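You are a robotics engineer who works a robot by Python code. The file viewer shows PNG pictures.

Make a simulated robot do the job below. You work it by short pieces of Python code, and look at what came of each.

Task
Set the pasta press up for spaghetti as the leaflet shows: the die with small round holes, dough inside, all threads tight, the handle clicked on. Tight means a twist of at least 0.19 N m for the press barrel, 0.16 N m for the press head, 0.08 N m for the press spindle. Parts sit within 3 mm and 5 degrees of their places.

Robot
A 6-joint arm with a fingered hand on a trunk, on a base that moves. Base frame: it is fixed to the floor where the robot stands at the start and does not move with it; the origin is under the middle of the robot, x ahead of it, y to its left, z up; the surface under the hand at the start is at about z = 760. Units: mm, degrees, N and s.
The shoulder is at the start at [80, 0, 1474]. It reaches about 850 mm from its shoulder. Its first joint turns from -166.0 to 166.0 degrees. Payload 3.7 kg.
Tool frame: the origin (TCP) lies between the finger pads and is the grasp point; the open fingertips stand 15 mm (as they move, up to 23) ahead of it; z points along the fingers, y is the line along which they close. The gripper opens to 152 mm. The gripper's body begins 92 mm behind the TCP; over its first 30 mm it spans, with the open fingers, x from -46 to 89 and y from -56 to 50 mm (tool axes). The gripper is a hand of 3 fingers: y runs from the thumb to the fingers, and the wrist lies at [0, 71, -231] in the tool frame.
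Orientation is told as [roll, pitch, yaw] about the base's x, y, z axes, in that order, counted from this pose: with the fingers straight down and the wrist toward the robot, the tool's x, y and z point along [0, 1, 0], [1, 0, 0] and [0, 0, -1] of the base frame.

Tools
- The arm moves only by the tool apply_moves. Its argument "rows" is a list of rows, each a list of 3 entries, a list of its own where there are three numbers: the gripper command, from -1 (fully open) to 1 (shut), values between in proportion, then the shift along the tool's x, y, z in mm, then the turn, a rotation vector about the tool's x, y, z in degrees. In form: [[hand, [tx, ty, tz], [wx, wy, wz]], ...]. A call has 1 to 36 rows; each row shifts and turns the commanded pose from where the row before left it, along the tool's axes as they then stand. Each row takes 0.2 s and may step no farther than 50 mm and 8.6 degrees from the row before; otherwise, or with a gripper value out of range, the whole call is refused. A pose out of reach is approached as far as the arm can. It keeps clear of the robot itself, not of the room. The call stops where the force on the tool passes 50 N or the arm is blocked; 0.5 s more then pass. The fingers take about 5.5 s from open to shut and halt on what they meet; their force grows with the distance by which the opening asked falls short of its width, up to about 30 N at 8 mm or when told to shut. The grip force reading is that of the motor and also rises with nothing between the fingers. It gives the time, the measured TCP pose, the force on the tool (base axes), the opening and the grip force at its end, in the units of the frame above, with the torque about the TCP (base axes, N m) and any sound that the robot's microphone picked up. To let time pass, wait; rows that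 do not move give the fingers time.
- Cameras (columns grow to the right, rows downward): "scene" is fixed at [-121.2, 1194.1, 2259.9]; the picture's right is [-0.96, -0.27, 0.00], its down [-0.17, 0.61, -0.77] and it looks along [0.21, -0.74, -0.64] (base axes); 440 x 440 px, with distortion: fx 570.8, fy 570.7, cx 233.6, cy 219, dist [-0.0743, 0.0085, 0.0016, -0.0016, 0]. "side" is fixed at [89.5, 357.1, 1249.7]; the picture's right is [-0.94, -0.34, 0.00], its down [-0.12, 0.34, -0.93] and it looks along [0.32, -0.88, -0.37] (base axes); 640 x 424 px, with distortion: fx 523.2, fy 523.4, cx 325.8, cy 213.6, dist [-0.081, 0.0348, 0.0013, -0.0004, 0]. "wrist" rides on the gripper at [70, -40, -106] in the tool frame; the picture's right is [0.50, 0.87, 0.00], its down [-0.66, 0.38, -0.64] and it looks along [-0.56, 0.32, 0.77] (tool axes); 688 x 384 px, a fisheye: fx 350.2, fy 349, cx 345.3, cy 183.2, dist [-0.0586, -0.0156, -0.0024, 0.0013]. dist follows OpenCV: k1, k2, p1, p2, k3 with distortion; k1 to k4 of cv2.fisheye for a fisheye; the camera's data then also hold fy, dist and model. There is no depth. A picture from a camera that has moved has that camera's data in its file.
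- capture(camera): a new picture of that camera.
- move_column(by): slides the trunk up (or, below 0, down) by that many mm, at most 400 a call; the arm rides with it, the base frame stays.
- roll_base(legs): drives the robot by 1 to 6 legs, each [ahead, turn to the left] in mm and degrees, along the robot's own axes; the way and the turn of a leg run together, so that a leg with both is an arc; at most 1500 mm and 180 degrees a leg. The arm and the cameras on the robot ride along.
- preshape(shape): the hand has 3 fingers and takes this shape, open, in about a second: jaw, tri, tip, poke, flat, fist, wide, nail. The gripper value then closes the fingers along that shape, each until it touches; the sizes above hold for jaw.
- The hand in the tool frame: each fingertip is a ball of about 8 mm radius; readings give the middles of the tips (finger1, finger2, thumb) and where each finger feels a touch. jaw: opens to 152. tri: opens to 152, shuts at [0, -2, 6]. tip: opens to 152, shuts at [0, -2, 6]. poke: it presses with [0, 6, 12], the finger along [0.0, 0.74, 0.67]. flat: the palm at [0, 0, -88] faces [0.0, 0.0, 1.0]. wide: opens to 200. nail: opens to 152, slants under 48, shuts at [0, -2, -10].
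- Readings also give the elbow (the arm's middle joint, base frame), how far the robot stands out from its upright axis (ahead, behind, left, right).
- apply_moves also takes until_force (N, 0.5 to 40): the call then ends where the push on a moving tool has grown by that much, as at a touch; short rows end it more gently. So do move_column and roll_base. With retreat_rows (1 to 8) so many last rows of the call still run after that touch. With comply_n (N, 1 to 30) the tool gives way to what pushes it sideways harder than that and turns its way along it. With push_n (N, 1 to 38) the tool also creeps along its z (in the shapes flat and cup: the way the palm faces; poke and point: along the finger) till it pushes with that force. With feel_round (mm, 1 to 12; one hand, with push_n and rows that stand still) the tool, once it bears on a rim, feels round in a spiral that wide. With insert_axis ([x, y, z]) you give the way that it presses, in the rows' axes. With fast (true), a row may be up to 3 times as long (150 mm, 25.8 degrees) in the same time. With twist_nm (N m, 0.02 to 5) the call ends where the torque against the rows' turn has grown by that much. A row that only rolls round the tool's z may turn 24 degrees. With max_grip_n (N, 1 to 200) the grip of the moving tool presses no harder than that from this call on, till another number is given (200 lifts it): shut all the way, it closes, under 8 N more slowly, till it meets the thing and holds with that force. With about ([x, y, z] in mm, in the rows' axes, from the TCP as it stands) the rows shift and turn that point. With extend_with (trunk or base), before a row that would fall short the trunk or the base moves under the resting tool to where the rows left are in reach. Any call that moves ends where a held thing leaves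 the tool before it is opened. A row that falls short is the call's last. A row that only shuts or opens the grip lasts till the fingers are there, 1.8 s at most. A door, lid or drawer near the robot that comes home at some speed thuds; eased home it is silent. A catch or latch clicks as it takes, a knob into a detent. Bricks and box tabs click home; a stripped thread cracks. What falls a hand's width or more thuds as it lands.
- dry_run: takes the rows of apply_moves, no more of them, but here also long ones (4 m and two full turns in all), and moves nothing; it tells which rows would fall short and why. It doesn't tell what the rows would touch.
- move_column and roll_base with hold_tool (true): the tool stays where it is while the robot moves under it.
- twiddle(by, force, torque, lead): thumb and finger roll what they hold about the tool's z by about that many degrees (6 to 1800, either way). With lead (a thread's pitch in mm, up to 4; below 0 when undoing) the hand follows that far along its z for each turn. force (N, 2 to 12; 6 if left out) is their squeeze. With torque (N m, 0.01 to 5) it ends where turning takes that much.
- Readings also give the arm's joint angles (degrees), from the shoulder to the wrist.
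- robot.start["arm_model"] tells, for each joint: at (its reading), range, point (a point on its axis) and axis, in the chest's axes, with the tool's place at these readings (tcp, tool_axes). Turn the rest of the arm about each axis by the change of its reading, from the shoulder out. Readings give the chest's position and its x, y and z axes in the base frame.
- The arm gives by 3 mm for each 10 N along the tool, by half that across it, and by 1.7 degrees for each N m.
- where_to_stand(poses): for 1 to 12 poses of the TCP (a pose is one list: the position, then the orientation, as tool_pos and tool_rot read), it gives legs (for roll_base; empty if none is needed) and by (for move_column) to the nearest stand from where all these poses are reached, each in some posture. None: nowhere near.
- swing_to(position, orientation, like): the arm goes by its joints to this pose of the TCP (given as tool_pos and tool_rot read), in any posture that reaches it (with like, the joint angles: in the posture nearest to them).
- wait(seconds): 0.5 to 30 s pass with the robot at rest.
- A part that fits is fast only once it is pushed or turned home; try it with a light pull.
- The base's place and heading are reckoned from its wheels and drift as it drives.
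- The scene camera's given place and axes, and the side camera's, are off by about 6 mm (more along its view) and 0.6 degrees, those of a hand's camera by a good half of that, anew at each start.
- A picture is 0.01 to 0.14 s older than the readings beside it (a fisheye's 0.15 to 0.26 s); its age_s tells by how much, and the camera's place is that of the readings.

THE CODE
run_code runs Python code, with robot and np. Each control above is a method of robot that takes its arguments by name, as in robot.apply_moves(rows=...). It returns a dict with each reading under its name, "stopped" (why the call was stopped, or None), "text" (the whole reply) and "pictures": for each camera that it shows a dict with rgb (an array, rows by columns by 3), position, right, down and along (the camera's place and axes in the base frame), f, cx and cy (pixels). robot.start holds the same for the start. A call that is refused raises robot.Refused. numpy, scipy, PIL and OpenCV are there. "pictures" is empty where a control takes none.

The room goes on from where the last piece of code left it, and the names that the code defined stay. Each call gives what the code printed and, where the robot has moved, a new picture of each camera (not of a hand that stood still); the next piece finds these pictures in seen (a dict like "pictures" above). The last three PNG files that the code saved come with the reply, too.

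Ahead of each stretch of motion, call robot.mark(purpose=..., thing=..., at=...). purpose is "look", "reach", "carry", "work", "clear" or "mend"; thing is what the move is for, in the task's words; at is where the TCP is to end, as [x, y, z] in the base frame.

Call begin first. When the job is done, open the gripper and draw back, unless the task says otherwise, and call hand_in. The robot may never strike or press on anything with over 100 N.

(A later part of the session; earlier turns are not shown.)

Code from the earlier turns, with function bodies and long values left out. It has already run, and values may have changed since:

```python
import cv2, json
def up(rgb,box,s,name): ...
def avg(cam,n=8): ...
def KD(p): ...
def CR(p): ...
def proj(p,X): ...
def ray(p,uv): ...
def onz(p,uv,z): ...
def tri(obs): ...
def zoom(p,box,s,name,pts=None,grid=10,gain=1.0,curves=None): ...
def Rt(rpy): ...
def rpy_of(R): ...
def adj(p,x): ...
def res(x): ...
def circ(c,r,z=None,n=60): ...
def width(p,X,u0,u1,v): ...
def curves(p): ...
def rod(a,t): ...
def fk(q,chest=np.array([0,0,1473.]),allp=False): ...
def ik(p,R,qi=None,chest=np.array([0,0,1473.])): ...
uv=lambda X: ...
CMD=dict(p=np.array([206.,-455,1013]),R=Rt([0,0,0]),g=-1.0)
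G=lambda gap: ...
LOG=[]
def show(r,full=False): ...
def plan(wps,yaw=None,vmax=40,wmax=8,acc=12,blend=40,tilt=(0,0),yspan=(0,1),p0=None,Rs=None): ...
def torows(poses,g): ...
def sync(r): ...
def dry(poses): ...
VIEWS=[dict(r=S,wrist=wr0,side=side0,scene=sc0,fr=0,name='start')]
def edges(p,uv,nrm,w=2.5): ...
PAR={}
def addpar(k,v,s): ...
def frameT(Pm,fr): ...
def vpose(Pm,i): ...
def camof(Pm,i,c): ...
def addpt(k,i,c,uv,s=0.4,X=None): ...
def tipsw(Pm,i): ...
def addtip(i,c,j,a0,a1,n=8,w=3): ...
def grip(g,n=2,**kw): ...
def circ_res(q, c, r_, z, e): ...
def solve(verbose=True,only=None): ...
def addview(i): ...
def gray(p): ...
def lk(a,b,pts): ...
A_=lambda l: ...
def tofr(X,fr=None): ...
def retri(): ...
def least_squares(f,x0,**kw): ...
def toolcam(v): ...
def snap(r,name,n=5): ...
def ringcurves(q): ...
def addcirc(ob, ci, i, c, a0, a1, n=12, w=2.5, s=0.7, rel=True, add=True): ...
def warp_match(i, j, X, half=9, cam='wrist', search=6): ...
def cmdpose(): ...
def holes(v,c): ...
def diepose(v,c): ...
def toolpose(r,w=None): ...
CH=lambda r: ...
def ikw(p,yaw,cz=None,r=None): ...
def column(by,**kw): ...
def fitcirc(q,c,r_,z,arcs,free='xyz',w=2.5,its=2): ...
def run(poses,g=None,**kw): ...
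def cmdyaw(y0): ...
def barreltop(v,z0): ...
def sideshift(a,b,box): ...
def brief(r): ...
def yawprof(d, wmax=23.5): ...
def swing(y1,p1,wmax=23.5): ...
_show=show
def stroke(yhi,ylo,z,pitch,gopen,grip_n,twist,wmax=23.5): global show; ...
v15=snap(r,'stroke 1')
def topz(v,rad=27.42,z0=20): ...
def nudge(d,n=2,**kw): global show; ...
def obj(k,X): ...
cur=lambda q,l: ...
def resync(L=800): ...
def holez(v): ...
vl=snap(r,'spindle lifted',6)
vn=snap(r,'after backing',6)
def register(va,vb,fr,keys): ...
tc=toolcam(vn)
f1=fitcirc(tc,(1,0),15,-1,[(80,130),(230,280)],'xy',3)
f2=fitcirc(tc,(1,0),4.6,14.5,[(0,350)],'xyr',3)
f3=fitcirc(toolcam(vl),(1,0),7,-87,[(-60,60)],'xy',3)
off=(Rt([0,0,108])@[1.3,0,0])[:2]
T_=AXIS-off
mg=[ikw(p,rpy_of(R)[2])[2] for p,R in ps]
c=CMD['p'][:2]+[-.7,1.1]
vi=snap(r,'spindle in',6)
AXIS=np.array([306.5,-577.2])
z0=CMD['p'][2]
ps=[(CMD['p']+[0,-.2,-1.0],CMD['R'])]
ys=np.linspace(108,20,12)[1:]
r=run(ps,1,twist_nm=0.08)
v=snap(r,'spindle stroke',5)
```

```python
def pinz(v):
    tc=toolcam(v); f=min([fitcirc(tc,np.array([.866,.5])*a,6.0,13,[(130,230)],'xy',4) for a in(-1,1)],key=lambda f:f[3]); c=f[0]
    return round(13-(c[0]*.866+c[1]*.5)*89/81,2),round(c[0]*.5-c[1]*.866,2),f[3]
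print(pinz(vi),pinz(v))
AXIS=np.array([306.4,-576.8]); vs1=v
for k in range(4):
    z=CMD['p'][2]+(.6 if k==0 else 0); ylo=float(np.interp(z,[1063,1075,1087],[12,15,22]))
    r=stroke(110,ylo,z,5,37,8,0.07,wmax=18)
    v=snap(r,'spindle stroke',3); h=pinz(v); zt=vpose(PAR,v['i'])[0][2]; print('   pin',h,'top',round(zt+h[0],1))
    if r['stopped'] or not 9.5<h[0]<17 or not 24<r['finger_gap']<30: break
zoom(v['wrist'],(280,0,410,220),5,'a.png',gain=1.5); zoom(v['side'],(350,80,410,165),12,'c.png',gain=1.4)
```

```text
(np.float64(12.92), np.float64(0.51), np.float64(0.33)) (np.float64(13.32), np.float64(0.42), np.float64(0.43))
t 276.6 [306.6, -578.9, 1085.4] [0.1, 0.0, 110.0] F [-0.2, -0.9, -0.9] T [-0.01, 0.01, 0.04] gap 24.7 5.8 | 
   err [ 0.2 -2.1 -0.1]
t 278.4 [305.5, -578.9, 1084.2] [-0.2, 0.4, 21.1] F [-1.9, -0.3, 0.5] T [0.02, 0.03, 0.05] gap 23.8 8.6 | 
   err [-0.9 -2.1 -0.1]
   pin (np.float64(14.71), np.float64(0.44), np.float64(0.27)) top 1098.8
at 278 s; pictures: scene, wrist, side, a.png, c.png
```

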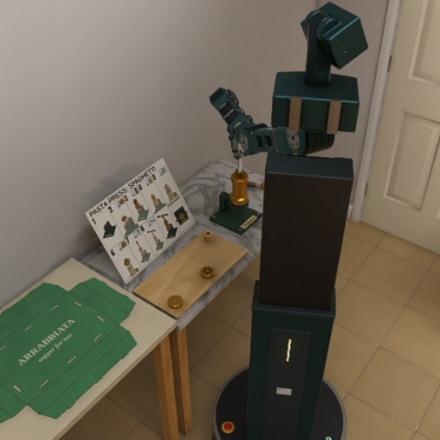

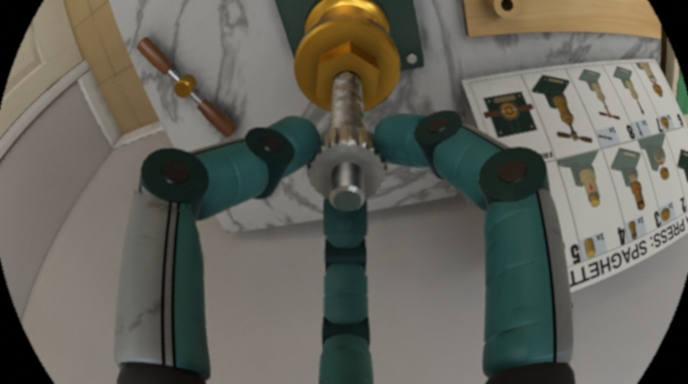

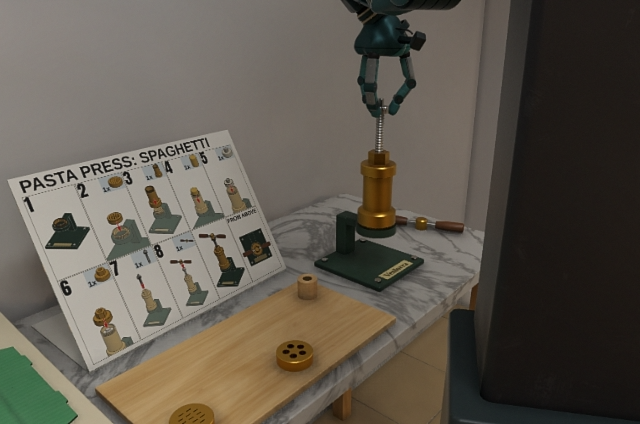

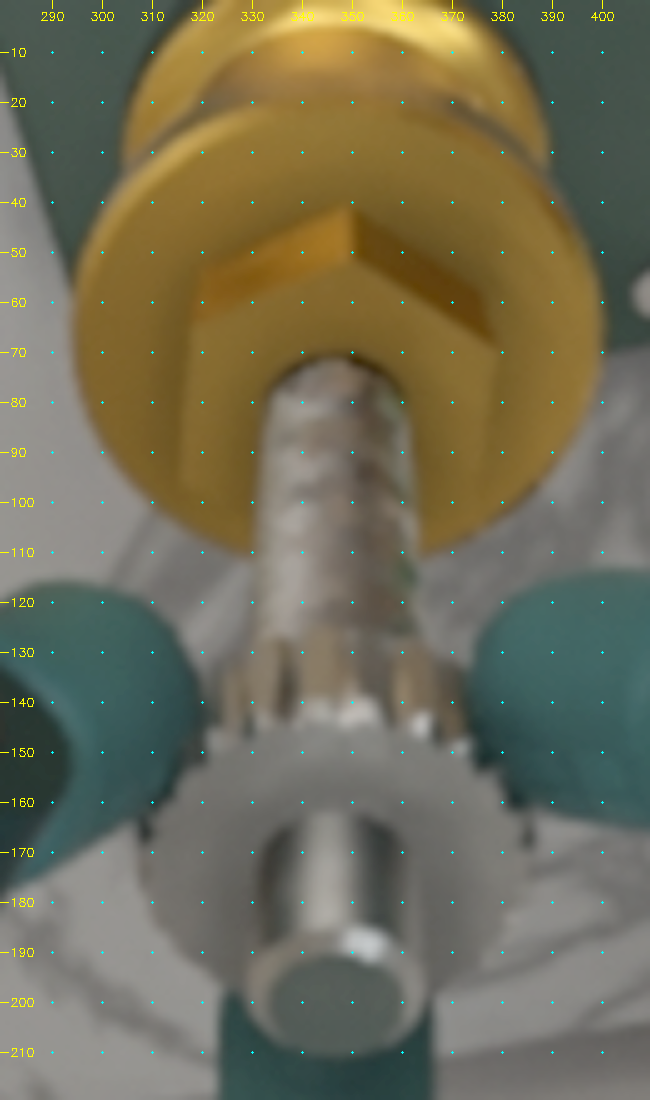

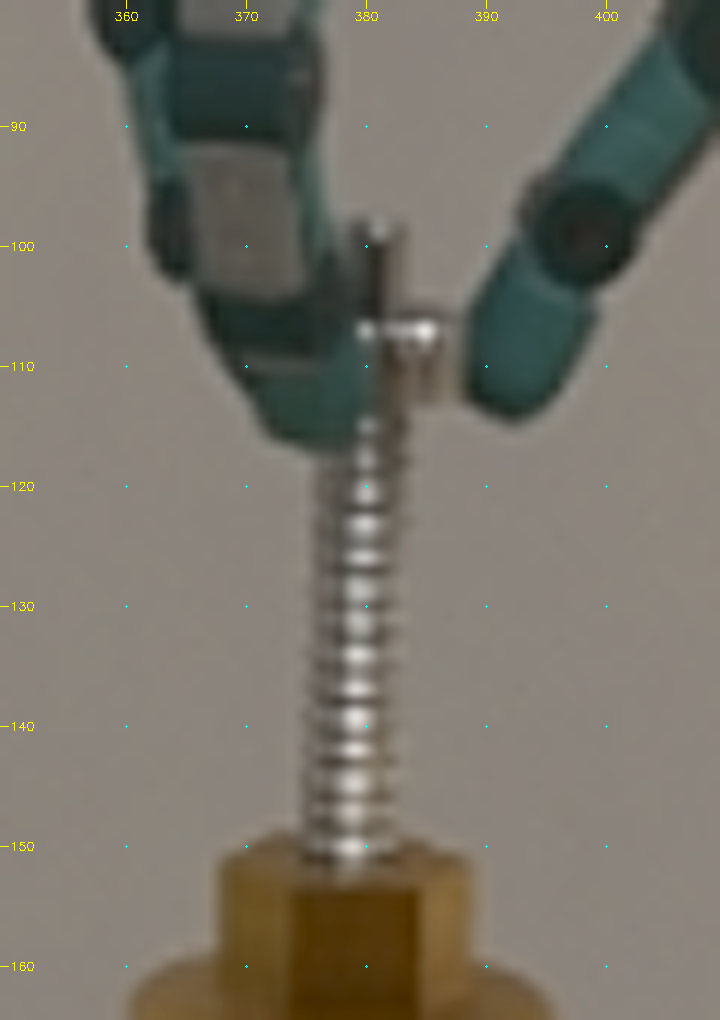

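```python
def sink(a,b):
    A=gray(a['side']).astype(np.float32); Bm=gray(b['side']).astype(np.float32)
    W=np.float32([[1,0,376],[0,1,130.5]]); c,W=cv2.findTransformECC(A[130:147,376:383],Bm,W,cv2.MOTION_TRANSLATION,(3,60,1e-5),None,1)
    def ph(I):
        y=np.arange(130,149); p=I[130:149,378:381].mean(1); p=(p-p.mean())*np.hanning(len(y)); return np.angle((p*np.exp(-2j*np.pi*y/2.70)).sum())
    return round(((ph(A)-ph(Bm)+1.2)%(2*np.pi)-1.2)/(2*np.pi)*5,2)
print(sink(vi,vs1),sink(vs1,v)); tot=sink(vi,vs1)+sink(vs1,v)
AXIS=np.array([307.0,-576.1])
def spin(n,wmax):
    global v,r,tot
    for k in range(n):
        z=1087.0-tot; ylo=float(np.interp(z,[1063,1075,1087],[12,15,22])); prev=v
        r=stroke(110,ylo,z,5,37,9,0.07,wmax=wmax)
        v=snap(r,'spindle stroke',3); h=pinz(v); s=sink(prev,v); tot+=s; print('   pin',h[:2],'sank',s,'of',round(5*(110-ylo)/360,2),'total',round(tot,1))
        if r['stopped'] or not 9.5<h[0]<17.5 or not 21<r['finger_gap']<30 or s<.8: break
spin(8,20)
zoom(v['side'],(350,80,410,165),10,'c.png',gain=1.4)
```

```text
1.21 1.25
t 282.1 [305.5, -578.5, 1083.7] [0.0, -0.1, 109.9] F [-0.4, 0.5, 0.1] T [-0.03, -0.02, 0.02] gap 25.8 6.8 | 
   err [-1.5 -2.4 -0.8]
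t 283.8 [305.5, -578.5, 1082.5] [0.3, 0.3, 20.2] F [0.3, -2.1, 0.4] T [-0.04, -0.02, 0.0] gap 26.0 9.0 | 
   err [-1.5 -2.4 -0.8]
Traceback (most recent call last):
  File "code69", line 17, in <module>
    spin(8,20)
    ~~~~^^^^^^
  File "code69", line 15, in spin
    v=snap(r,'spindle stroke',3); h=pinz(v); s=sink(prev,v); tot+=s; print('   pin',h[:2],'sank',s,'of',round(5*(110-ylo)/360,2),'total',round(tot,1))
                                               ~~~~^^^^^^^^
  File "code69", line 4, in sink
    W=np.float32([[1,0,376],[0,1,130.5]]); c,W=cv2.findTransformECC(A[130:147,376:383],Bm,W,cv2.MOTION_TRANSLATION,(3,60,1e-5),None,1)
                                               ~~~~~~~~~~~~~~~~~~~~^^^^^^^^^^^^^^^^^^^^^^^^^^^^^^^^^^^^^^^^^^^^^^^^^^^^^^^^^^^^^^^^^^^
cv2.error: OpenCV(4.12.0) /io/opencv/modules/video/src/ecc.cpp:589: error: (-7:Iterations do not converge) The algorithm stopped before its convergence. The correlation is going to be minimized. Images may be uncorrelated or non-overlapped in function 'findTransformECC'
at 284 s; pictures: scene, wrist, side
```

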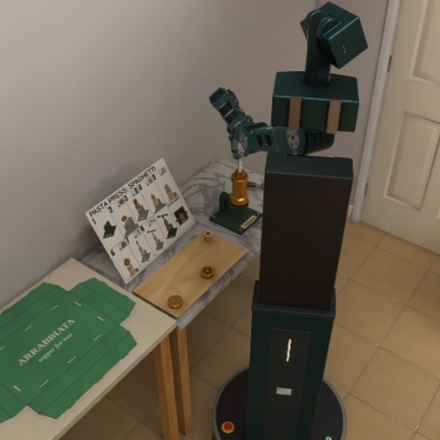

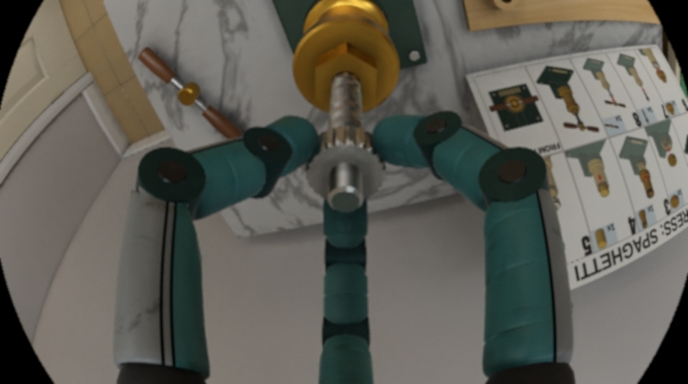

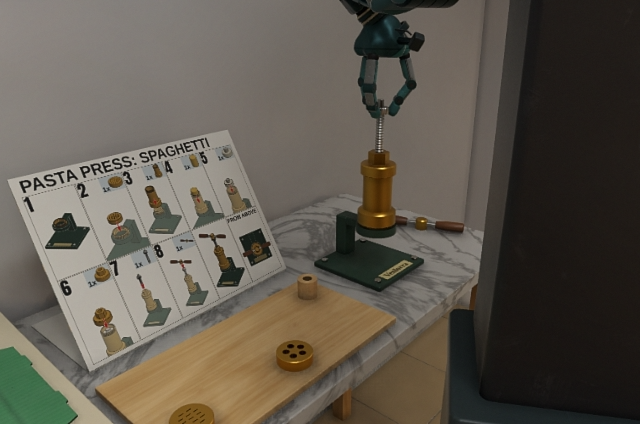

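```python
def sink(a,b):
    def ph(v_):
        I=gray(v_['side']).astype(np.float32); y=np.arange(130,149); p=I[130:149,378:381].mean(1); p=(p-p.mean())*np.hanning(len(y)); return np.angle((p*np.exp(-2j*np.pi*y/2.70)).sum())
    return round(((ph(a)-ph(b)+1.2)%(2*np.pi)-1.2)/(2*np.pi)*5,2)
s=sink(VIEWS[-2],VIEWS[-1]); tot+=s; print(s,tot,pinz(v),CMD['p']); resync()
AXIS=np.array([306.8,-576.6])
spin(7,20)
zoom(v['side'],(350,80,410,165),10,'c.png',gain=1.4)
```

```text
1.36 3.8200000000000003 (np.float64(15.02), np.float64(-0.07), np.float64(0.18)) [ 307.         -576.1        1083.29784722]
   commanded [ 306.57 -577.45 1083.3 ] [ 0.07 -0.04 20.53]
t 288.1 [307.1, -576.7, 1082.1] [0.0, 0.2, 110.0] F [1.8, -3.6, 0.9] T [-0.04, 0.0, 0.02] gap 24.3 7.3 | 
   err [ 0.3 -0.1 -1.1]
t 289.7 [306.8, -578.9, 1082.0] [-0.3, 0.2, 19.8] F [0.7, -4.8, 0.1] T [-0.04, 0.02, 0.01] gap 23.3 9.1 | 
   err [ 0.  -2.3  0.1]
   pin (np.float64(13.46), np.float64(-0.61)) sank 1.19 of 1.25 total 5.0
t 294.6 [308.2, -575.7, 1081.8] [0.2, 0.0, 109.9] F [-1.4, -0.1, 0.0] T [-0.03, -0.02, 0.0] gap 25.7 5.7 | 
   err [ 1.4  0.9 -0.2]
t 296.2 [306.2, -577.2, 1080.7] [-0.4, 0.4, 18.8] F [1.6, -4.7, -1.0] T [0.01, 0.0, 0.03] gap 24.7 9.0 | 
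   err [-0.6 -0.6 -0. ]
   pin (np.float64(12.66), np.float64(-1.11)) sank 1.18 of 1.26 total 6.2
t 300.7 [306.9, -575.4, 1081.2] [0.0, 0.3, 110.1] F [0.2, -1.3, 0.3] T [-0.04, 0.01, -0.01] gap 24.3 8.0 | 
   err [0.1 1.2 0.4]
t 302.4 [307.4, -578.1, 1078.9] [-0.1, 0.3, 18.2] F [2.8, -6.3, -0.3] T [-0.02, -0.02, 0.06] gap 24.2 8.9 | 
   err [ 0.6 -1.5 -0.6]
   pin (np.float64(13.14), np.float64(-0.92)) sank 1.34 of 1.27 total 7.5
t 306.9 [307.5, -575.3, 1080.0] [-0.1, 0.2, 110.1] F [0.9, -1.3, -0.1] T [-0.02, -0.01, 0.0] gap 23.6 9.0 | 
   err [0.7 1.3 0.5]
t 308.6 [307.2, -578.3, 1077.9] [-0.3, 0.3, 17.2] F [1.5, -6.1, -0.7] T [-0.02, -0.01, 0.03] gap 24.9 8.3 | 
   err [ 0.4 -1.7 -0.3]
   pin (np.float64(13.94), np.float64(-1.14)) sank 1.38 of 1.28 total 8.9
t 313.3 [307.1, -575.7, 1078.6] [0.0, 0.1, 110.1] F [-0.3, -1.1, -0.1] T [0.01, 0.0, -0.01] gap 25.0 7.0 | 
   err [0.3 0.9 0.5]
t 315.0 [307.1, -577.9, 1077.1] [-0.2, 0.6, 16.3] F [3.0, -4.0, 0.3] T [0.0, -0.03, 0.01] gap 23.9 8.6 | 
   err [ 0.3 -1.3  0.3]
   pin (np.float64(13.16), np.float64(-0.86)) sank 1.22 of 1.29 total 10.1
t 319.4 [307.1, -576.8, 1076.3] [0.0, 0.0, 109.9] F [0.0, 0.4, 0.6] T [0.01, 0.0, -0.03] gap 26.5 6.3 | 
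   err [ 0.3 -0.2 -0.6]
t 321.0 [304.9, -579.0, 1076.1] [-0.5, 0.5, 15.9] F [1.7, -6.7, 0.4] T [-0.04, -0.01, 0.02] gap 26.4 9.5 | 
   err [-1.9 -2.4  0.5]
   pin (np.float64(13.08), np.float64(-0.21)) sank 1.19 of 1.3 total 11.3
t 325.6 [307.1, -576.7, 1075.1] [0.0, 0.3, 110.1] F [0.4, 0.6, 0.2] T [0.01, -0.03, -0.02] gap 25.0 6.1 | 
   err [ 0.3 -0.1 -0.6]
t 327.3 [307.5, -577.3, 1073.8] [-0.1, 0.0, 15.0] F [0.8, -4.6, 0.6] T [-0.03, -0.02, 0.01] gap 26.5 8.3 | 
   err [ 0.7 -0.7 -0.6]
   pin (np.float64(14.19), np.float64(-1.08)) sank 1.35 of 1.31 total 12.7
at 327 s; pictures: scene, wrist, side, c.png
```

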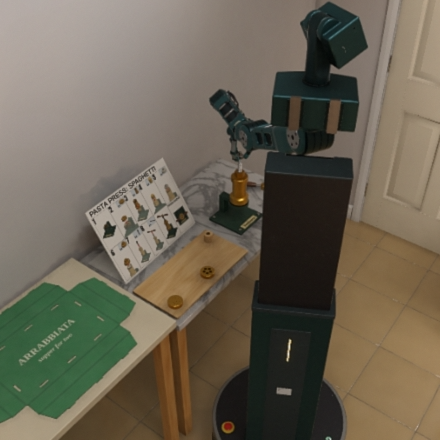

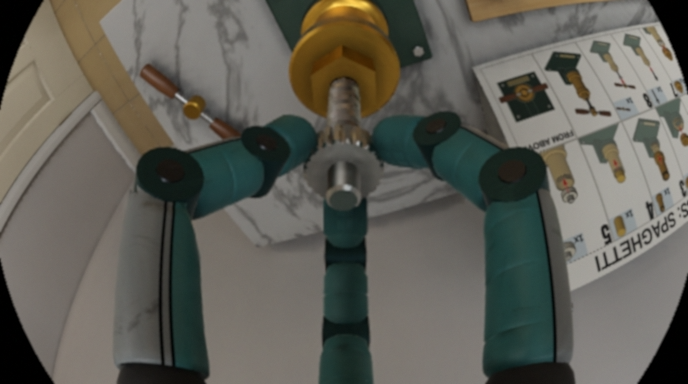

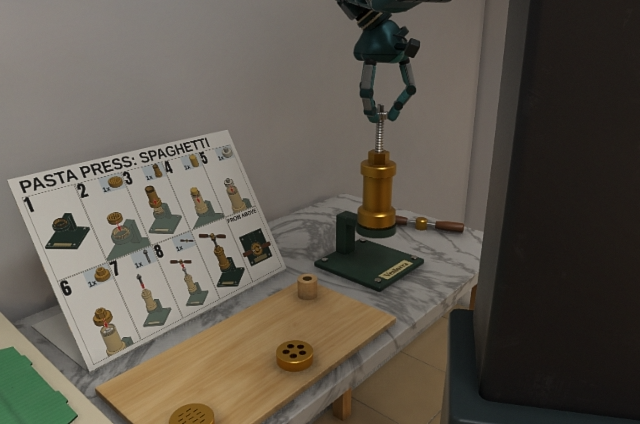

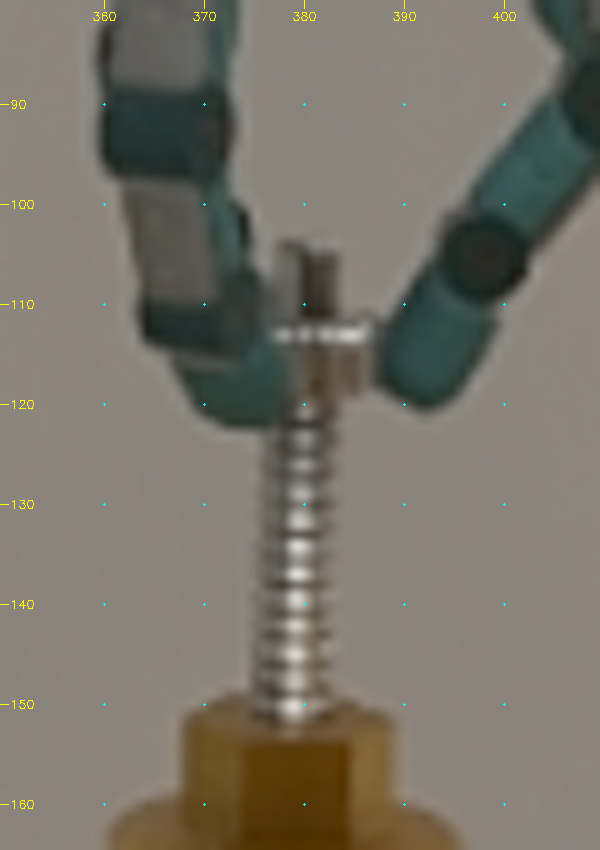

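```python
AXIS=np.array([306.7,-577.3]); ENDOFF=np.array([.4,-.9])
def stroke(yhi,ylo,z,pitch,gopen,grip_n,twist,wmax=23.5):
    global show
    show=brief
    try:
        ps=[];gs=[]
        if CMD['g']>G(gopen)+.02: ps.append((CMD['p'],CMD['R'])); gs.append(G(gopen))
        b=swing(yhi,[*AXIS,z]); ps+=b+[b[-1]]; gs+=[G(gopen)]*len(b)+[1]
        r=run(ps,gs,max_grip_n=grip_n)
        if r['stopped']: return r
        return run(swing(ylo,[*(AXIS+ENDOFF),z-pitch*(yhi-ylo)/360],wmax),1,twist_nm=twist)
    finally: show=_show
spin(9,16)
zoom(v['side'],(350,80,410,165),10,'c.png',gain=1.4)
```

```text
t 331.4 [308.1, -578.1, 1074.4] [0.2, 0.4, 109.9] F [0.1, -1.6, -0.5] T [-0.03, 0.02, 0.0] gap 26.1 6.2 | 
   err [ 1.4 -0.8  0.1]
t 333.3 [306.2, -578.9, 1072.1] [-0.2, 0.0, 14.4] F [0.2, -4.5, -0.5] T [-0.05, 0.05, 0.02] gap 24.9 9.1 | 
   err [-0.9 -0.7 -0.9]
   pin (np.float64(12.47), np.float64(0.06)) sank 1.41 of 1.32 total 14.1
t 337.5 [306.1, -576.5, 1072.1] [-0.1, 0.1, 110.0] F [-0.3, 0.6, -0.3] T [-0.04, -0.02, 0.01] gap 26.2 6.4 | 
   err [-0.6  0.8 -0.8]
t 339.4 [307.1, -577.6, 1070.5] [-0.2, 0.3, 14.4] F [0.1, -3.5, -0.3] T [-0.02, 0.01, 0.03] gap 26.9 9.1 | 
   err [ 0.   0.6 -1.1]
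   pin (np.float64(13.69), np.float64(-0.7)) sank 1.39 of 1.33 total 15.5
t 343.2 [307.4, -576.7, 1072.0] [-0.2, 0.0, 110.0] F [0.8, -1.2, -0.5] T [-0.02, 0.01, 0.03] gap 25.9 6.5 | 
   err [0.7 0.6 0.5]
t 345.1 [306.5, -577.5, 1070.0] [0.1, 0.2, 14.1] F [-0.9, -3.5, 0.2] T [0.0, -0.03, 0.05] gap 25.8 9.0 | 
   err [-0.6  0.7 -0.2]
   pin (np.float64(13.21), np.float64(-0.15)) sank 1.21 of 1.33 total 16.7
t 348.7 [307.3, -576.3, 1069.7] [-0.1, 0.2, 110.1] F [0.9, -0.7, 0.0] T [-0.04, 0.01, 0.01] gap 25.3 6.7 | 
   err [ 0.6  1.  -0.6]
t 350.8 [307.6, -579.1, 1068.8] [-0.1, 0.0, 13.6] F [0.3, -3.6, 1.3] T [0.03, 0.01, 0.04] gap 25.3 9.6 | 
   err [ 0.5 -0.9 -0.2]
   pin (np.float64(13.43), np.float64(-0.27)) sank 1.26 of 1.34 total 17.9
t 354.9 [306.3, -576.2, 1068.7] [0.2, -0.1, 110.1] F [-0.6, 0.3, -0.2] T [0.02, 0.0, 0.01] gap 27.9 5.9 | 
   err [-0.4  1.1 -0.4]
t 357.0 [307.5, -577.1, 1068.3] [-0.3, 0.3, 13.3] F [-0.8, -0.1, -0.7] T [-0.01, 0.02, 0.04] gap 26.8 6.1 | 
   err [0.4 1.1 0.6]
   pin (np.float64(13.45), np.float64(-1.77)) sank 1.36 of 1.34 total 19.3
t 361.6 [307.5, -575.9, 1069.0] [0.0, 0.2, 110.1] F [2.3, -1.8, 0.3] T [-0.05, -0.05, -0.01] gap 26.0 9.5 | 
   err [0.8 1.4 1.3]
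t 363.2 [306.0, -578.6, 1067.1] [-0.2, 0.3, 62.9] F [3.3, -0.9, 0.4] T [0.01, -0.05, -0.1] gap 25.7 8.7 | stopped in row 6: the torque grew by the amount asked; the commanded pose is now the measured one
   cmd now [ 307.3 -578.7 1067.4]
   pin (np.float64(13.73), np.float64(-0.04)) sank 0.73 of 1.34 total 20.0
at 363 s; pictures: scene, wrist, side, c.png
```

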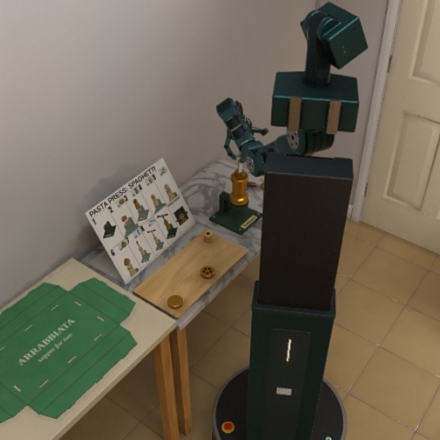

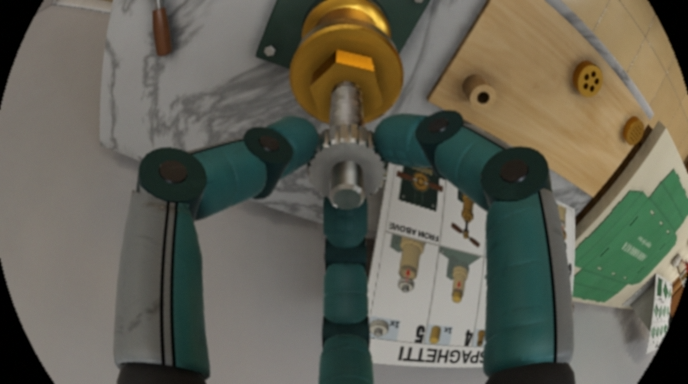

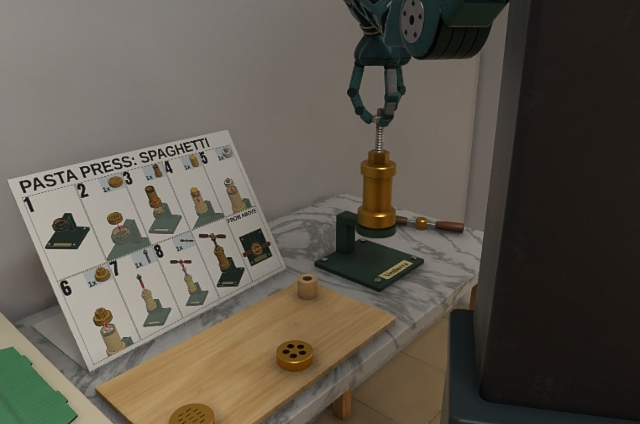

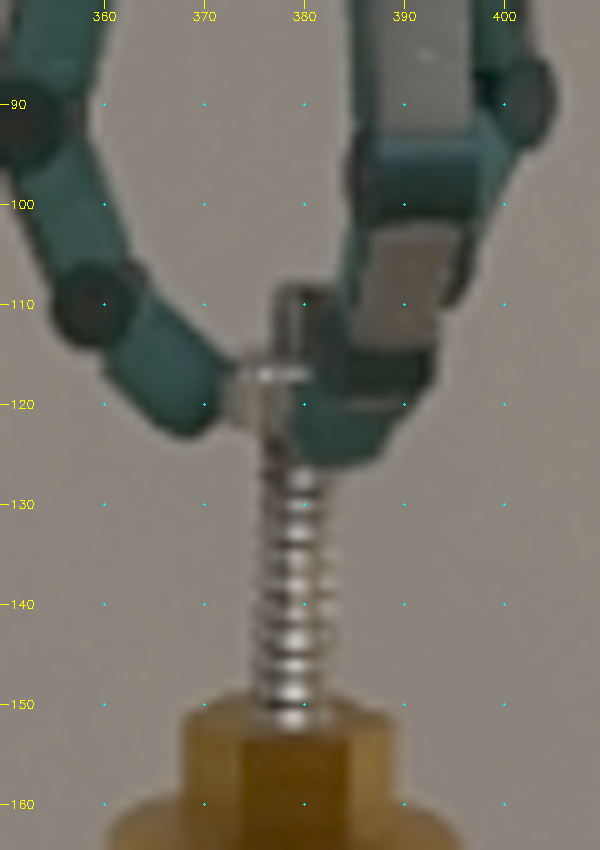

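```python
for k in range(10):
    r=nudge(2.5 if r['ft_torque'][2]<.04 else 1.5,max_grip_n=16)
    if r['ft_torque'][2]>=.11:
        ts=[r['ft_torque'][2]]+[brief(robot.wait(seconds=0.5))['ft_torque'][2] for j in range(3)]; print('   mean twist',np.mean(ts).round(3))
        if np.mean(ts)>=.12: break
```

```text
t 364.1 [306.1, -578.9, 1066.9] [-0.4, -0.2, 61.2] F [2.5, -0.1, 0.2] T [0.01, 0.03, 0.02] gap 25.8 15.9 | 
   err [-1.2 -0.2 -0.5]
t 365.0 [306.0, -579.0, 1066.9] [-0.4, 0.0, 58.8] F [2.2, 0.3, -0.2] T [-0.01, 0.01, 0.17] gap 25.9 15.7 | 
   err [-1.3 -0.3 -0.5]
t 365.5 [306.0, -579.0, 1066.9] [-0.4, 0.0, 58.9] F [1.9, 1.3, 0.1] T [0.03, 0.0, 0.17] gap 25.9 15.9 | mean force: [1.5, 1.05, -0.18]
t 366.0 [306.0, -579.1, 1067.0] [-0.4, 0.0, 58.9] F [2.8, 0.8, 0.2] T [-0.01, 0.05, 0.14] gap 25.8 16.1 | mean force: [2.16, 1.18, 0.06]
t 366.5 [306.1, -579.1, 1066.9] [-0.4, 0.0, 58.9] F [2.0, 0.8, -0.5] T [-0.03, 0.01, 0.16] gap 25.9 15.8 | mean force: [2.13, 1.04, 0.02]
   mean twist 0.16
at 366 s; pictures: scene, wrist, side
```

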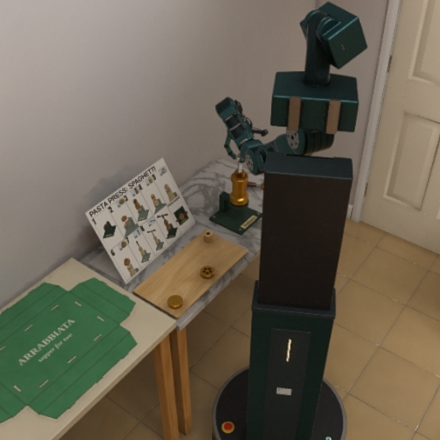

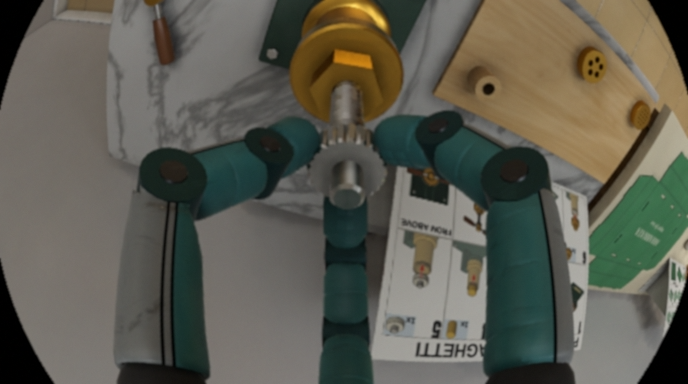

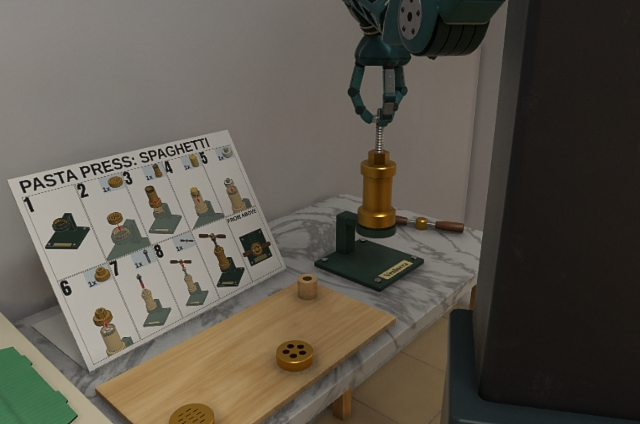

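```python
robot.mark(purpose='clear',thing='press spindle',at=[307,-578,1115])
r=grip(G(44),1); resync()
vst=snap(r,'spindle tight',8); print(pinz(vst),sink(v,vst),vpose(PAR,vst['i'])[0])
zoom(v15['wrist'],(60,0,180,160),8,'a.png',gain=1.5)
zoom(vs1['wrist'],(130,35,260,150),10,'b.png',gain=1.5)
zoom(vst['side'],(390,205,470,240),18,'c.png',gain=1.4)
print(v15['i'],vs1['i'])
```

```text
clock: 367.8 | tool_pos: [305.6, -577.8, 1068.0] | tool_rot: [-0.5, 0.0, 58.6] | ft_force: [0.3, -0.6, -0.6] | mean force: [0.89, 0.89, -0.61] | ft_torque: [0.0, -0.01, 0.0] | finger_gap: 44.7 | finger_force: 0.0 | fingertips: [[25.9, 15.4, 5.3], [-26.4, 15.4, 6.0], [-1.2, -30.1, 6.1]] | joint angles: [-33.7, 41.2, 0.0, 68.5, -37.4, -93.5, -116.4] | joints allow a turn about the tool's z of: [60.0, -50.0] | robot x, y, heading: [2.7, -43.7, -83.6] | chest position: [4.6, -48.7, 1475.2]
   err [-1.7  0.9  0.6]
   commanded [ 306.48 -578.54 1066.91] [-0.39  0.07 58.49]
(np.float64(14.56), np.float64(0.67), np.float64(0.22)) -0.07 [ 316.9834009  -572.23600352 1067.54203717]
15 64
at 368 s; pictures: scene, wrist, side, a.png, b.png, c.png
```

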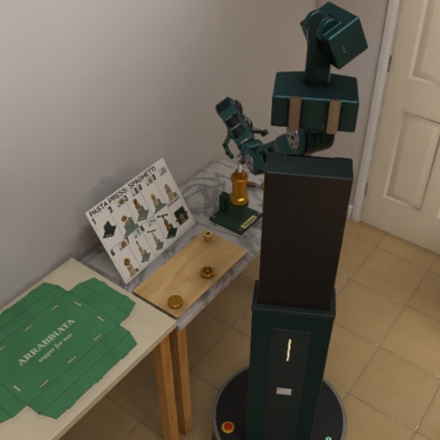

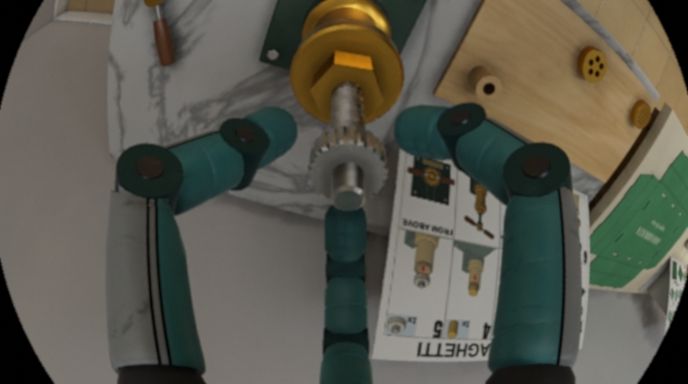

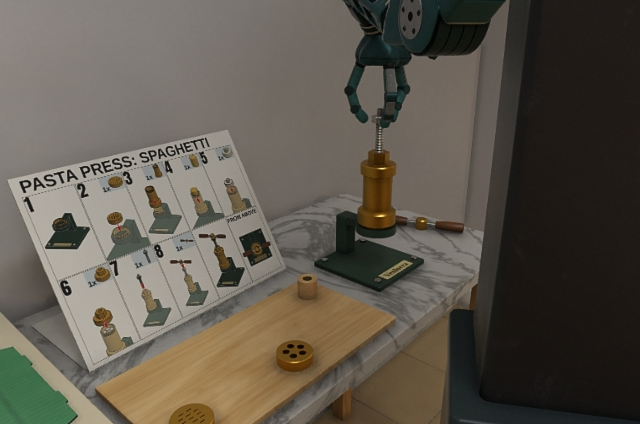

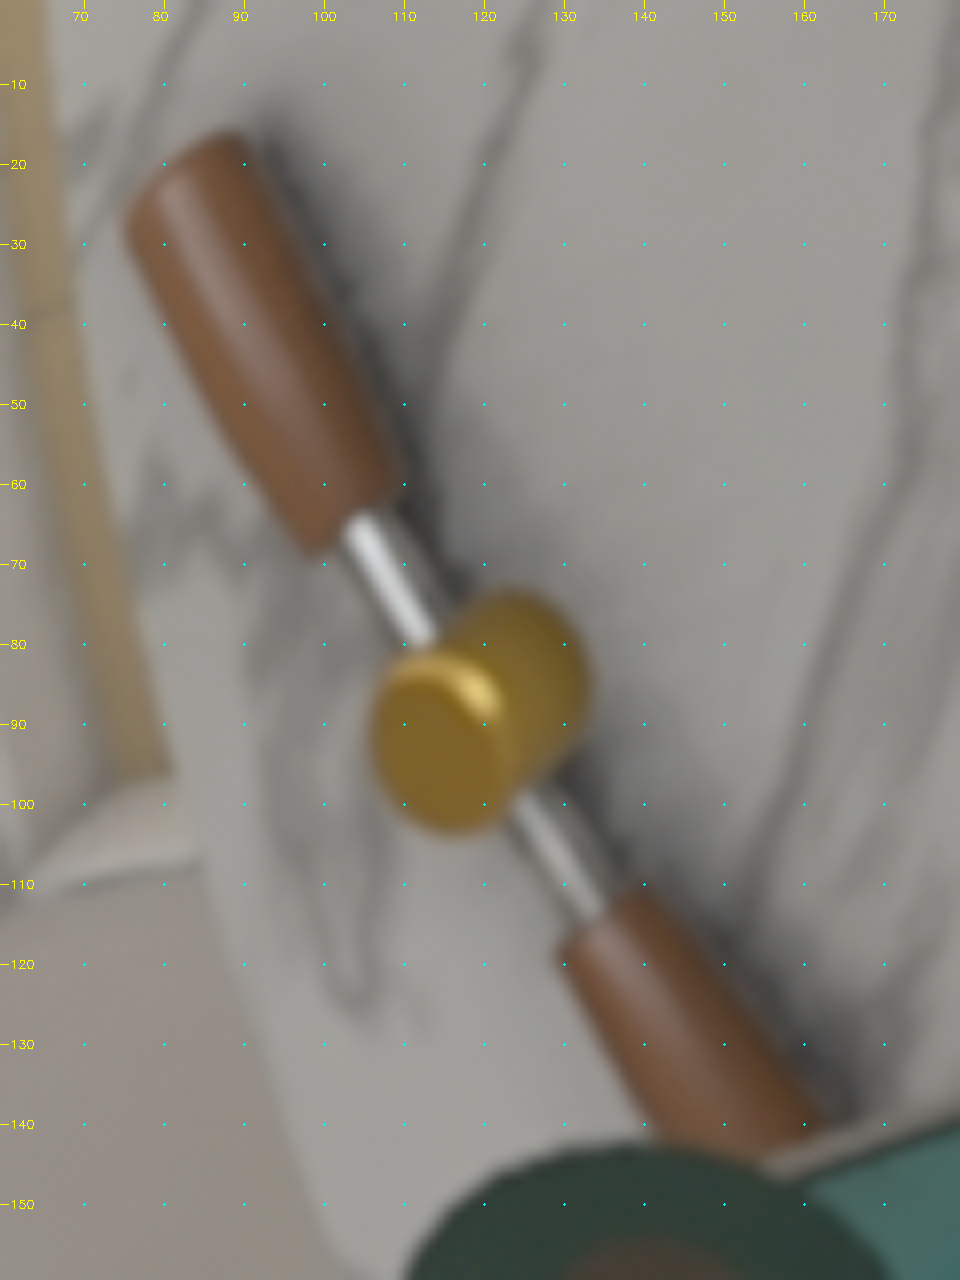

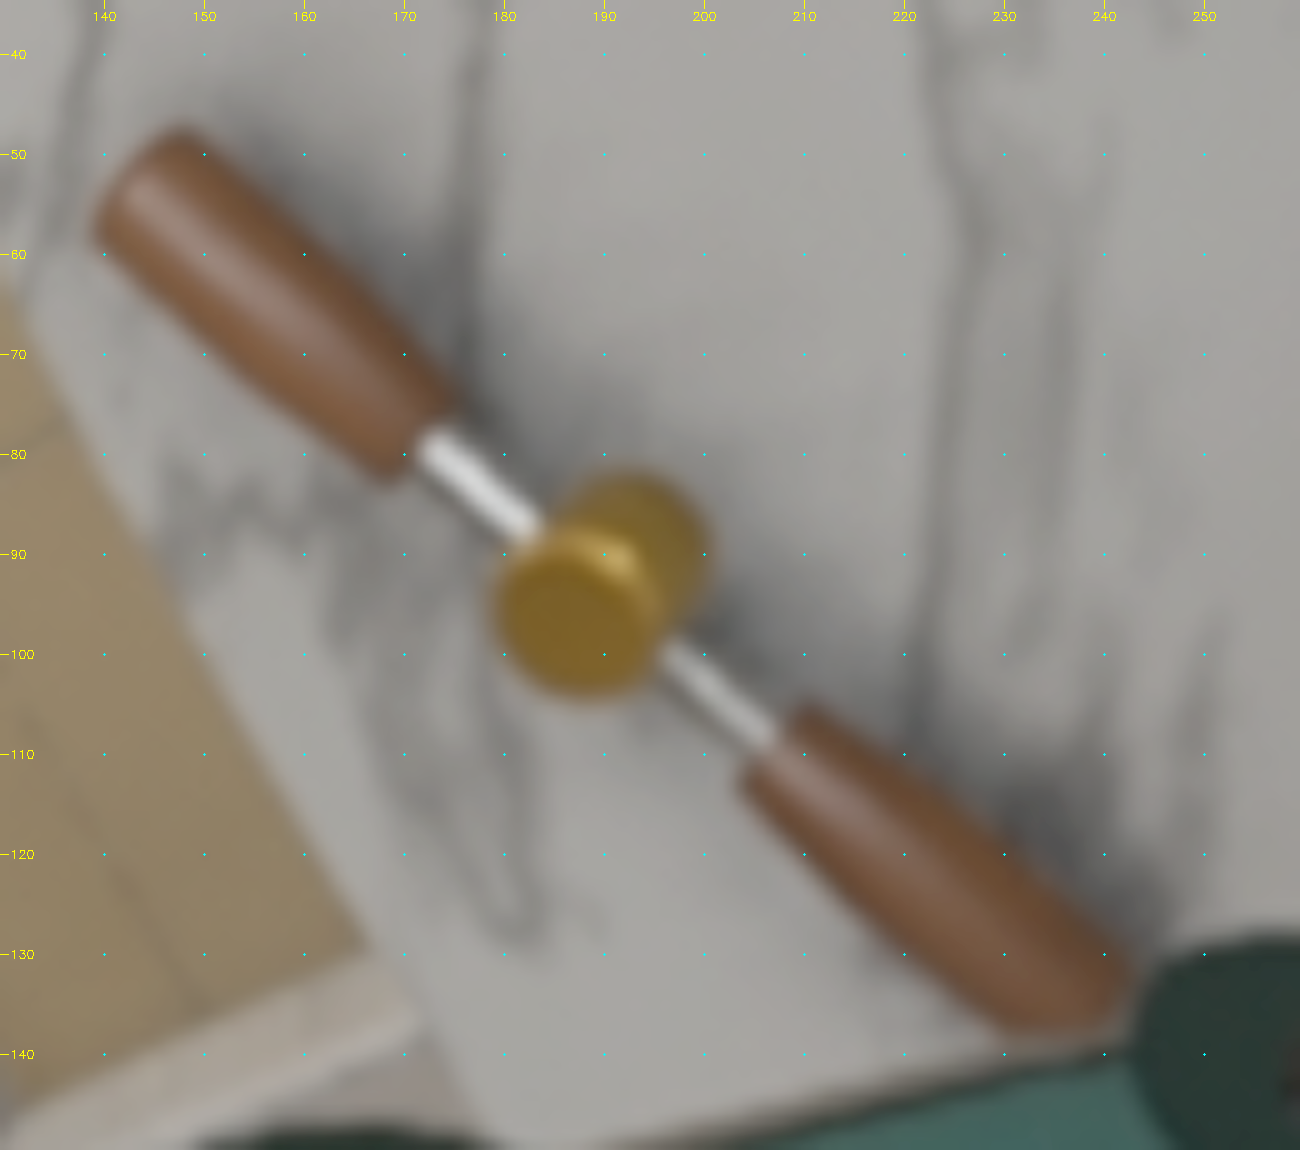

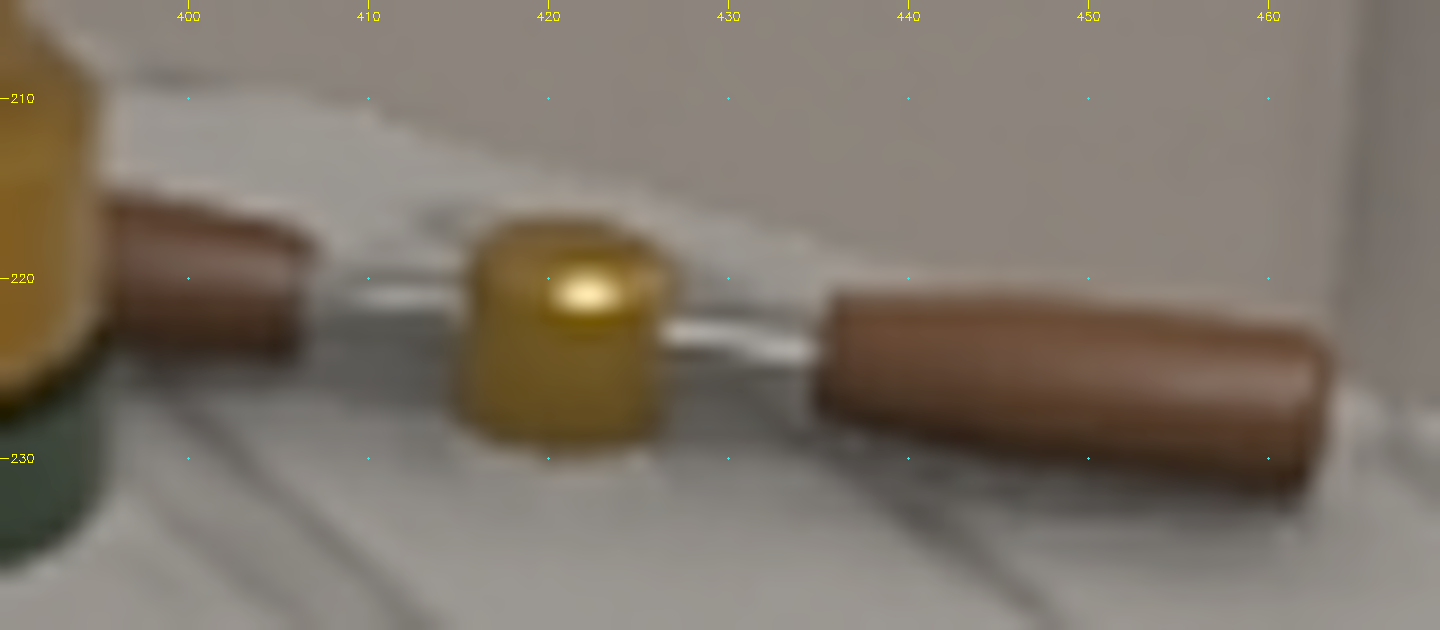

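```python
qa,qb,qs,q0_=camof(PAR,15,'wrist'),camof(PAR,64,'wrist'),camof(PAR,0,'side'),camof(PAR,0,'wrist')
T=lambda *l:tri([(q,np.array(u)) for q,u in l])
hub=T((qa,(114.6,93)),(qb,(187,96.2)),(qs,(421.2,218.8)),(q0_,(264.3,250.5))); print(hub)
eA=T((qa,(104,63.3)),(qb,(172,79.2)),(qs,(435.2,224.2)),(q0_,(244.3,238.2))); eB=T((qa,(134.7,114.6)),(qb,(207,108.6)),(qs,(406.6,221.2)),(q0_,(284.7,252.7))); eC=T((qa,(82.5,22.5)),(qb,(143.8,52.7)),(qs,(462.8,227.7)),(q0_,(207,224.3)))
print(eA,eB,eC)
d=eB[0]-eC[0]; print('bar dir',np.degrees(np.arctan2(d[1],d[0])))
print('hub width',np.linalg.norm(np.diff(onz(qb,[(181,89.5),(194.5,101.5)],782),axis=0)),np.linalg.norm(np.diff(onz(qa,[(108.5,83),(122.5,101.5)],782),axis=0)),'bar',np.linalg.norm(np.diff(ray(qa,[(125.5,108),(132.3,103.3)]),axis=0))*np.linalg.norm(eB[0]-qa['position']))
d=(PAR['XboltA']-PAR['XboltB'])+(PAR['XboltC']-PAR['XboltD']); d2=(PAR['XboltC']-PAR['XboltA'])+(PAR['XboltD']-PAR['XboltB']); print('stand front dir',np.degrees(np.arctan2(d[1],d[0])),np.degrees(np.arctan2(d2[1],d2[0]))+90)
HB=tofr(hub[0]); print(HB)
A,cch=CH(r)
for fwd in(150,180,200,220,250):
    s=''
    for cz in(1330,1280,1230):
        P_=np.array([*HB[:2],780])-A[:,0]*fwd; o_=[(y,ikw(P_,y,cz)) for y in range(-15,126,5)]; ok=[y for y,m in o_ if m[2]>=3 and m[1]<.3 and m[0][3]>=25]; s+=' cz%d %s'%(cz,(min(ok),max(ok)) if ok else None)
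    for z in(1115,1090):
        P_=np.array([*AXIS,z])-A[:,0]*fwd; o_=[(y,ikw(P_,y,1478)) for y in range(60,135,3)]; ok=[y for y,m in o_ if m[2]>=2 and m[1]<.3]; s+=' | z%d %s'%(z,(min(ok),max(ok)) if ok else None)
    print(fwd,s)
```

```text
(array([ 260.38682338, -800.92329123,  786.28759725]), [array([3.13, 8.39]), array([ 0.66, -2.4 ]), array([ 2.1 , -0.63]), array([-1.91, -1.72])])
(array([ 225.82210839, -800.40667793,  778.1909913 ]), [array([2.16, 9.76]), array([ 1.23, -3.81]), array([ 2.41, -0.83]), array([-1.64, -1.55])]) (array([ 295.57327101, -805.10980704,  772.6973041 ]), [array([3.69, 7.  ]), array([-0.21, -1.4 ]), array([ 2.04, -0.32]), array([-1.4 , -1.54])]) (array([ 164.50238939, -799.836672  ,  779.30359782]), [array([-0.31,  8.58]), array([ 1.04, -4.11]), array([ 1.26, -1.13]), array([-1.15, -2.22])])
bar dir -2.3038338790886255
hub width 26.96717276634612 27.58350447867643 bar 9.413865603772441
stand front dir 69.43795024488718 69.36887932089914
[ 243.60186873 -805.77306255  786.28759725]
150  cz1330 (80, 105) cz1280 (50, 100) cz1230 (35, 100) | z1115 (75, 117) | z1090 (66, 120)
180  cz1330 (50, 105) cz1280 (30, 100) cz1230 (10, 100) | z1115 (84, 120) | z1090 (75, 123)
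200  cz1330 (35, 105) cz1280 (15, 100) cz1230 (-5, 100) | z1115 (90, 123) | z1090 (78, 123)
220  cz1330 (25, 105) cz1280 (0, 105) cz1230 (10, 100) | z1115 (96, 123) | z1090 (84, 126)
250  cz1330 (0, 105) cz1280 (0, 105) cz1230 (20, 105) | z1115 (105, 129) | z1090 (90, 129)
at 368 s; pictures: none, as the robot has not moved
```

```python
print(T((qs,(421.2,218.8)),(q0_,(264.3,250.5))),onz(q0_,(264.3,250.5),783),onz(qs,(421.2,218.8),783))
e=onz(q0_,[(207,224.3),(322.3,264.5)],773); print(e,np.degrees(np.arctan2(*(e[1]-e[0])[[1,0]])))
print('wall foot',uv(onz(qs,[(497,320),(540,338)],0)))
HUB=np.array([265.5,-806,783]); HB=tofr(HUB); print(HB)
def standat(fwd,turn):
    A,c=CH(LOG[-1]); h=np.arctan2(A[1,0],A[0,0]); t=np.radians(turn); L=fwd*(np.sinc(t/2/np.pi))
    c2=c+L*np.array([np.cos(h+t/2),np.sin(h+t/2),0]); A2=rod(np.array([0,0,1.]),t)@A
    return {'chest axes':A2.T.tolist(),'chest position':c2,'joint angles':[-30,40,0,60,-30,-80,-110]},c2+rod(np.array([0,0,1.]),t)@(CMD['p']-c)
def clear(st,p,yaw,cz):
    q,e,m,el=ikw(p,yaw,cz,st); A,c=CH(st); c=np.r_[c[:2],cz]; J=[A@x+c for x in fk(q,np.zeros(3),True)[2]]
    pts=np.vstack([np.linspace(J[a],J[b],20) for a,b in((1,3),(3,4),(4,5))])
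    dmin=min(np.hypot(np.maximum(np.linalg.norm(pts[:,:2]-AXIS,axis=1)-rr,0),np.maximum(pts[:,2]-zt,0)).min() for rr,zt in((34,978),(20,1002),(15,1067),(6,1082)))
    return q,e,m,el,round(dmin)
for fwd,turn in((200,-8),(200,-12),(205,-15),(210,-18)):
    st,tp=standat(fwd,turn); print(fwd,turn,tp.round())
    for cz in(1300,1270,1240): print('   ',cz,clear(st,(*HB[:2],779),31,cz),ikw((*HB[:2],845),31,cz,st)[2])
    print('    place',ikw((*AXIS,1120),98,1476,st)[:3])
```

```text
(array([ 266.68868756, -811.91057571,  779.53973176]), [array([0.09, 0.03]), array([0.13, 0.07])]) [[ 265.41514797 -807.47607658  783.        ]] [[ 265.61639925 -803.39738672  783.        ]]
[[ 167.37911995 -811.59782334  773.        ]
 [ 364.52204451 -803.74005758  773.        ]] 2.2824994907932483
wall foot [[  634. -1582.]
 [  440. -1569.]]
[ 248.58944773 -810.97321665  783.        ]
200 -8 [ 238. -815. 1067.]
    1300 (array([-36.,  56.,   0.,  13., -41., -76., -74.]), np.float64(2.8), np.float64(11.5), array([ 178., -579., 1137.]), 90) 20.3
    1270 (array([-36.,  49.,   0.,  35., -40., -87., -84.]), np.float64(0.0), np.float64(28.0), array([ 167., -562., 1073.]), 86) 15.2
    1240 (array([-36.,  47.,   0.,  45., -40., -94., -89.]), np.float64(0.0), np.float64(21.4), array([ 163., -556., 1034.]), 74) 10.9
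    place (array([ -60.,   20.,    0.,  122.,  -32., -110., -150.]), np.float64(0.0), np.float64(4.8))
200 -12 [ 191. -829. 1067.]
    1300 (array([-41.,  56.,   0.,  13., -41., -76., -73.]), np.float64(8.1), np.float64(11.5), array([ 170., -576., 1138.]), 93) 21.5
    1270 (array([-41.,  53.,   0.,  26., -40., -84., -80.]), np.float64(0.0), np.float64(24.0), array([ 166., -569., 1093.]), 93) 16.1
    1240 (array([-41.,  50.,   0.,  40., -40., -92., -87.]), np.float64(0.0), np.float64(22.7), array([ 160., -560., 1046.]), 82) 11.6
    place (array([ -65.,   21.,    0.,  120.,  -32., -110., -148.]), np.float64(0.0), np.float64(5.3))
205 -15 [ 155. -843. 1067.]
    1300 (array([-45.,  56.,   0.,  13., -41., -76., -73.]), np.float64(9.5), np.float64(11.5), array([ 166., -577., 1138.]), 97) 21.4
    1270 (array([-45.,  55.,   0.,  22., -40., -83., -78.]), np.float64(0.0), np.float64(20.2), array([ 164., -574., 1102.]), 97) 15.9
    1240 (array([-45.,  51.,   0.,  38., -40., -92., -85.]), np.float64(0.0), np.float64(22.7), array([ 156., -563., 1050.]), 86) 11.4
    place (array([ -69.,   22.,    0.,  118.,  -33., -110., -147.]), np.float64(0.0), np.float64(5.4))
210 -18 [ 118. -855. 1067.]
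    1300 (array([-49.,  56.,   0.,  13., -41., -77., -72.]), np.float64(11.5), np.float64(11.5), array([ 161., -578., 1139.]), 100) 21.6
    1270 (array([-49.,  59.,   0.,  13., -40., -80., -74.]), np.float64(0.6), np.float64(11.5), array([ 165., -584., 1123.]), 100) 15.9
    1240 (array([-49.,  52.,   0.,  36., -40., -92., -84.]), np.float64(0.0), np.float64(23.0), array([ 153., -567., 1055.]), 91) 11.3
    place (array([ -73.,   23.,    0.,  117.,  -33., -109., -146.]), np.float64(0.0), np.float64(5.5))
at 368 s; pictures: none, as the robot has not moved
```

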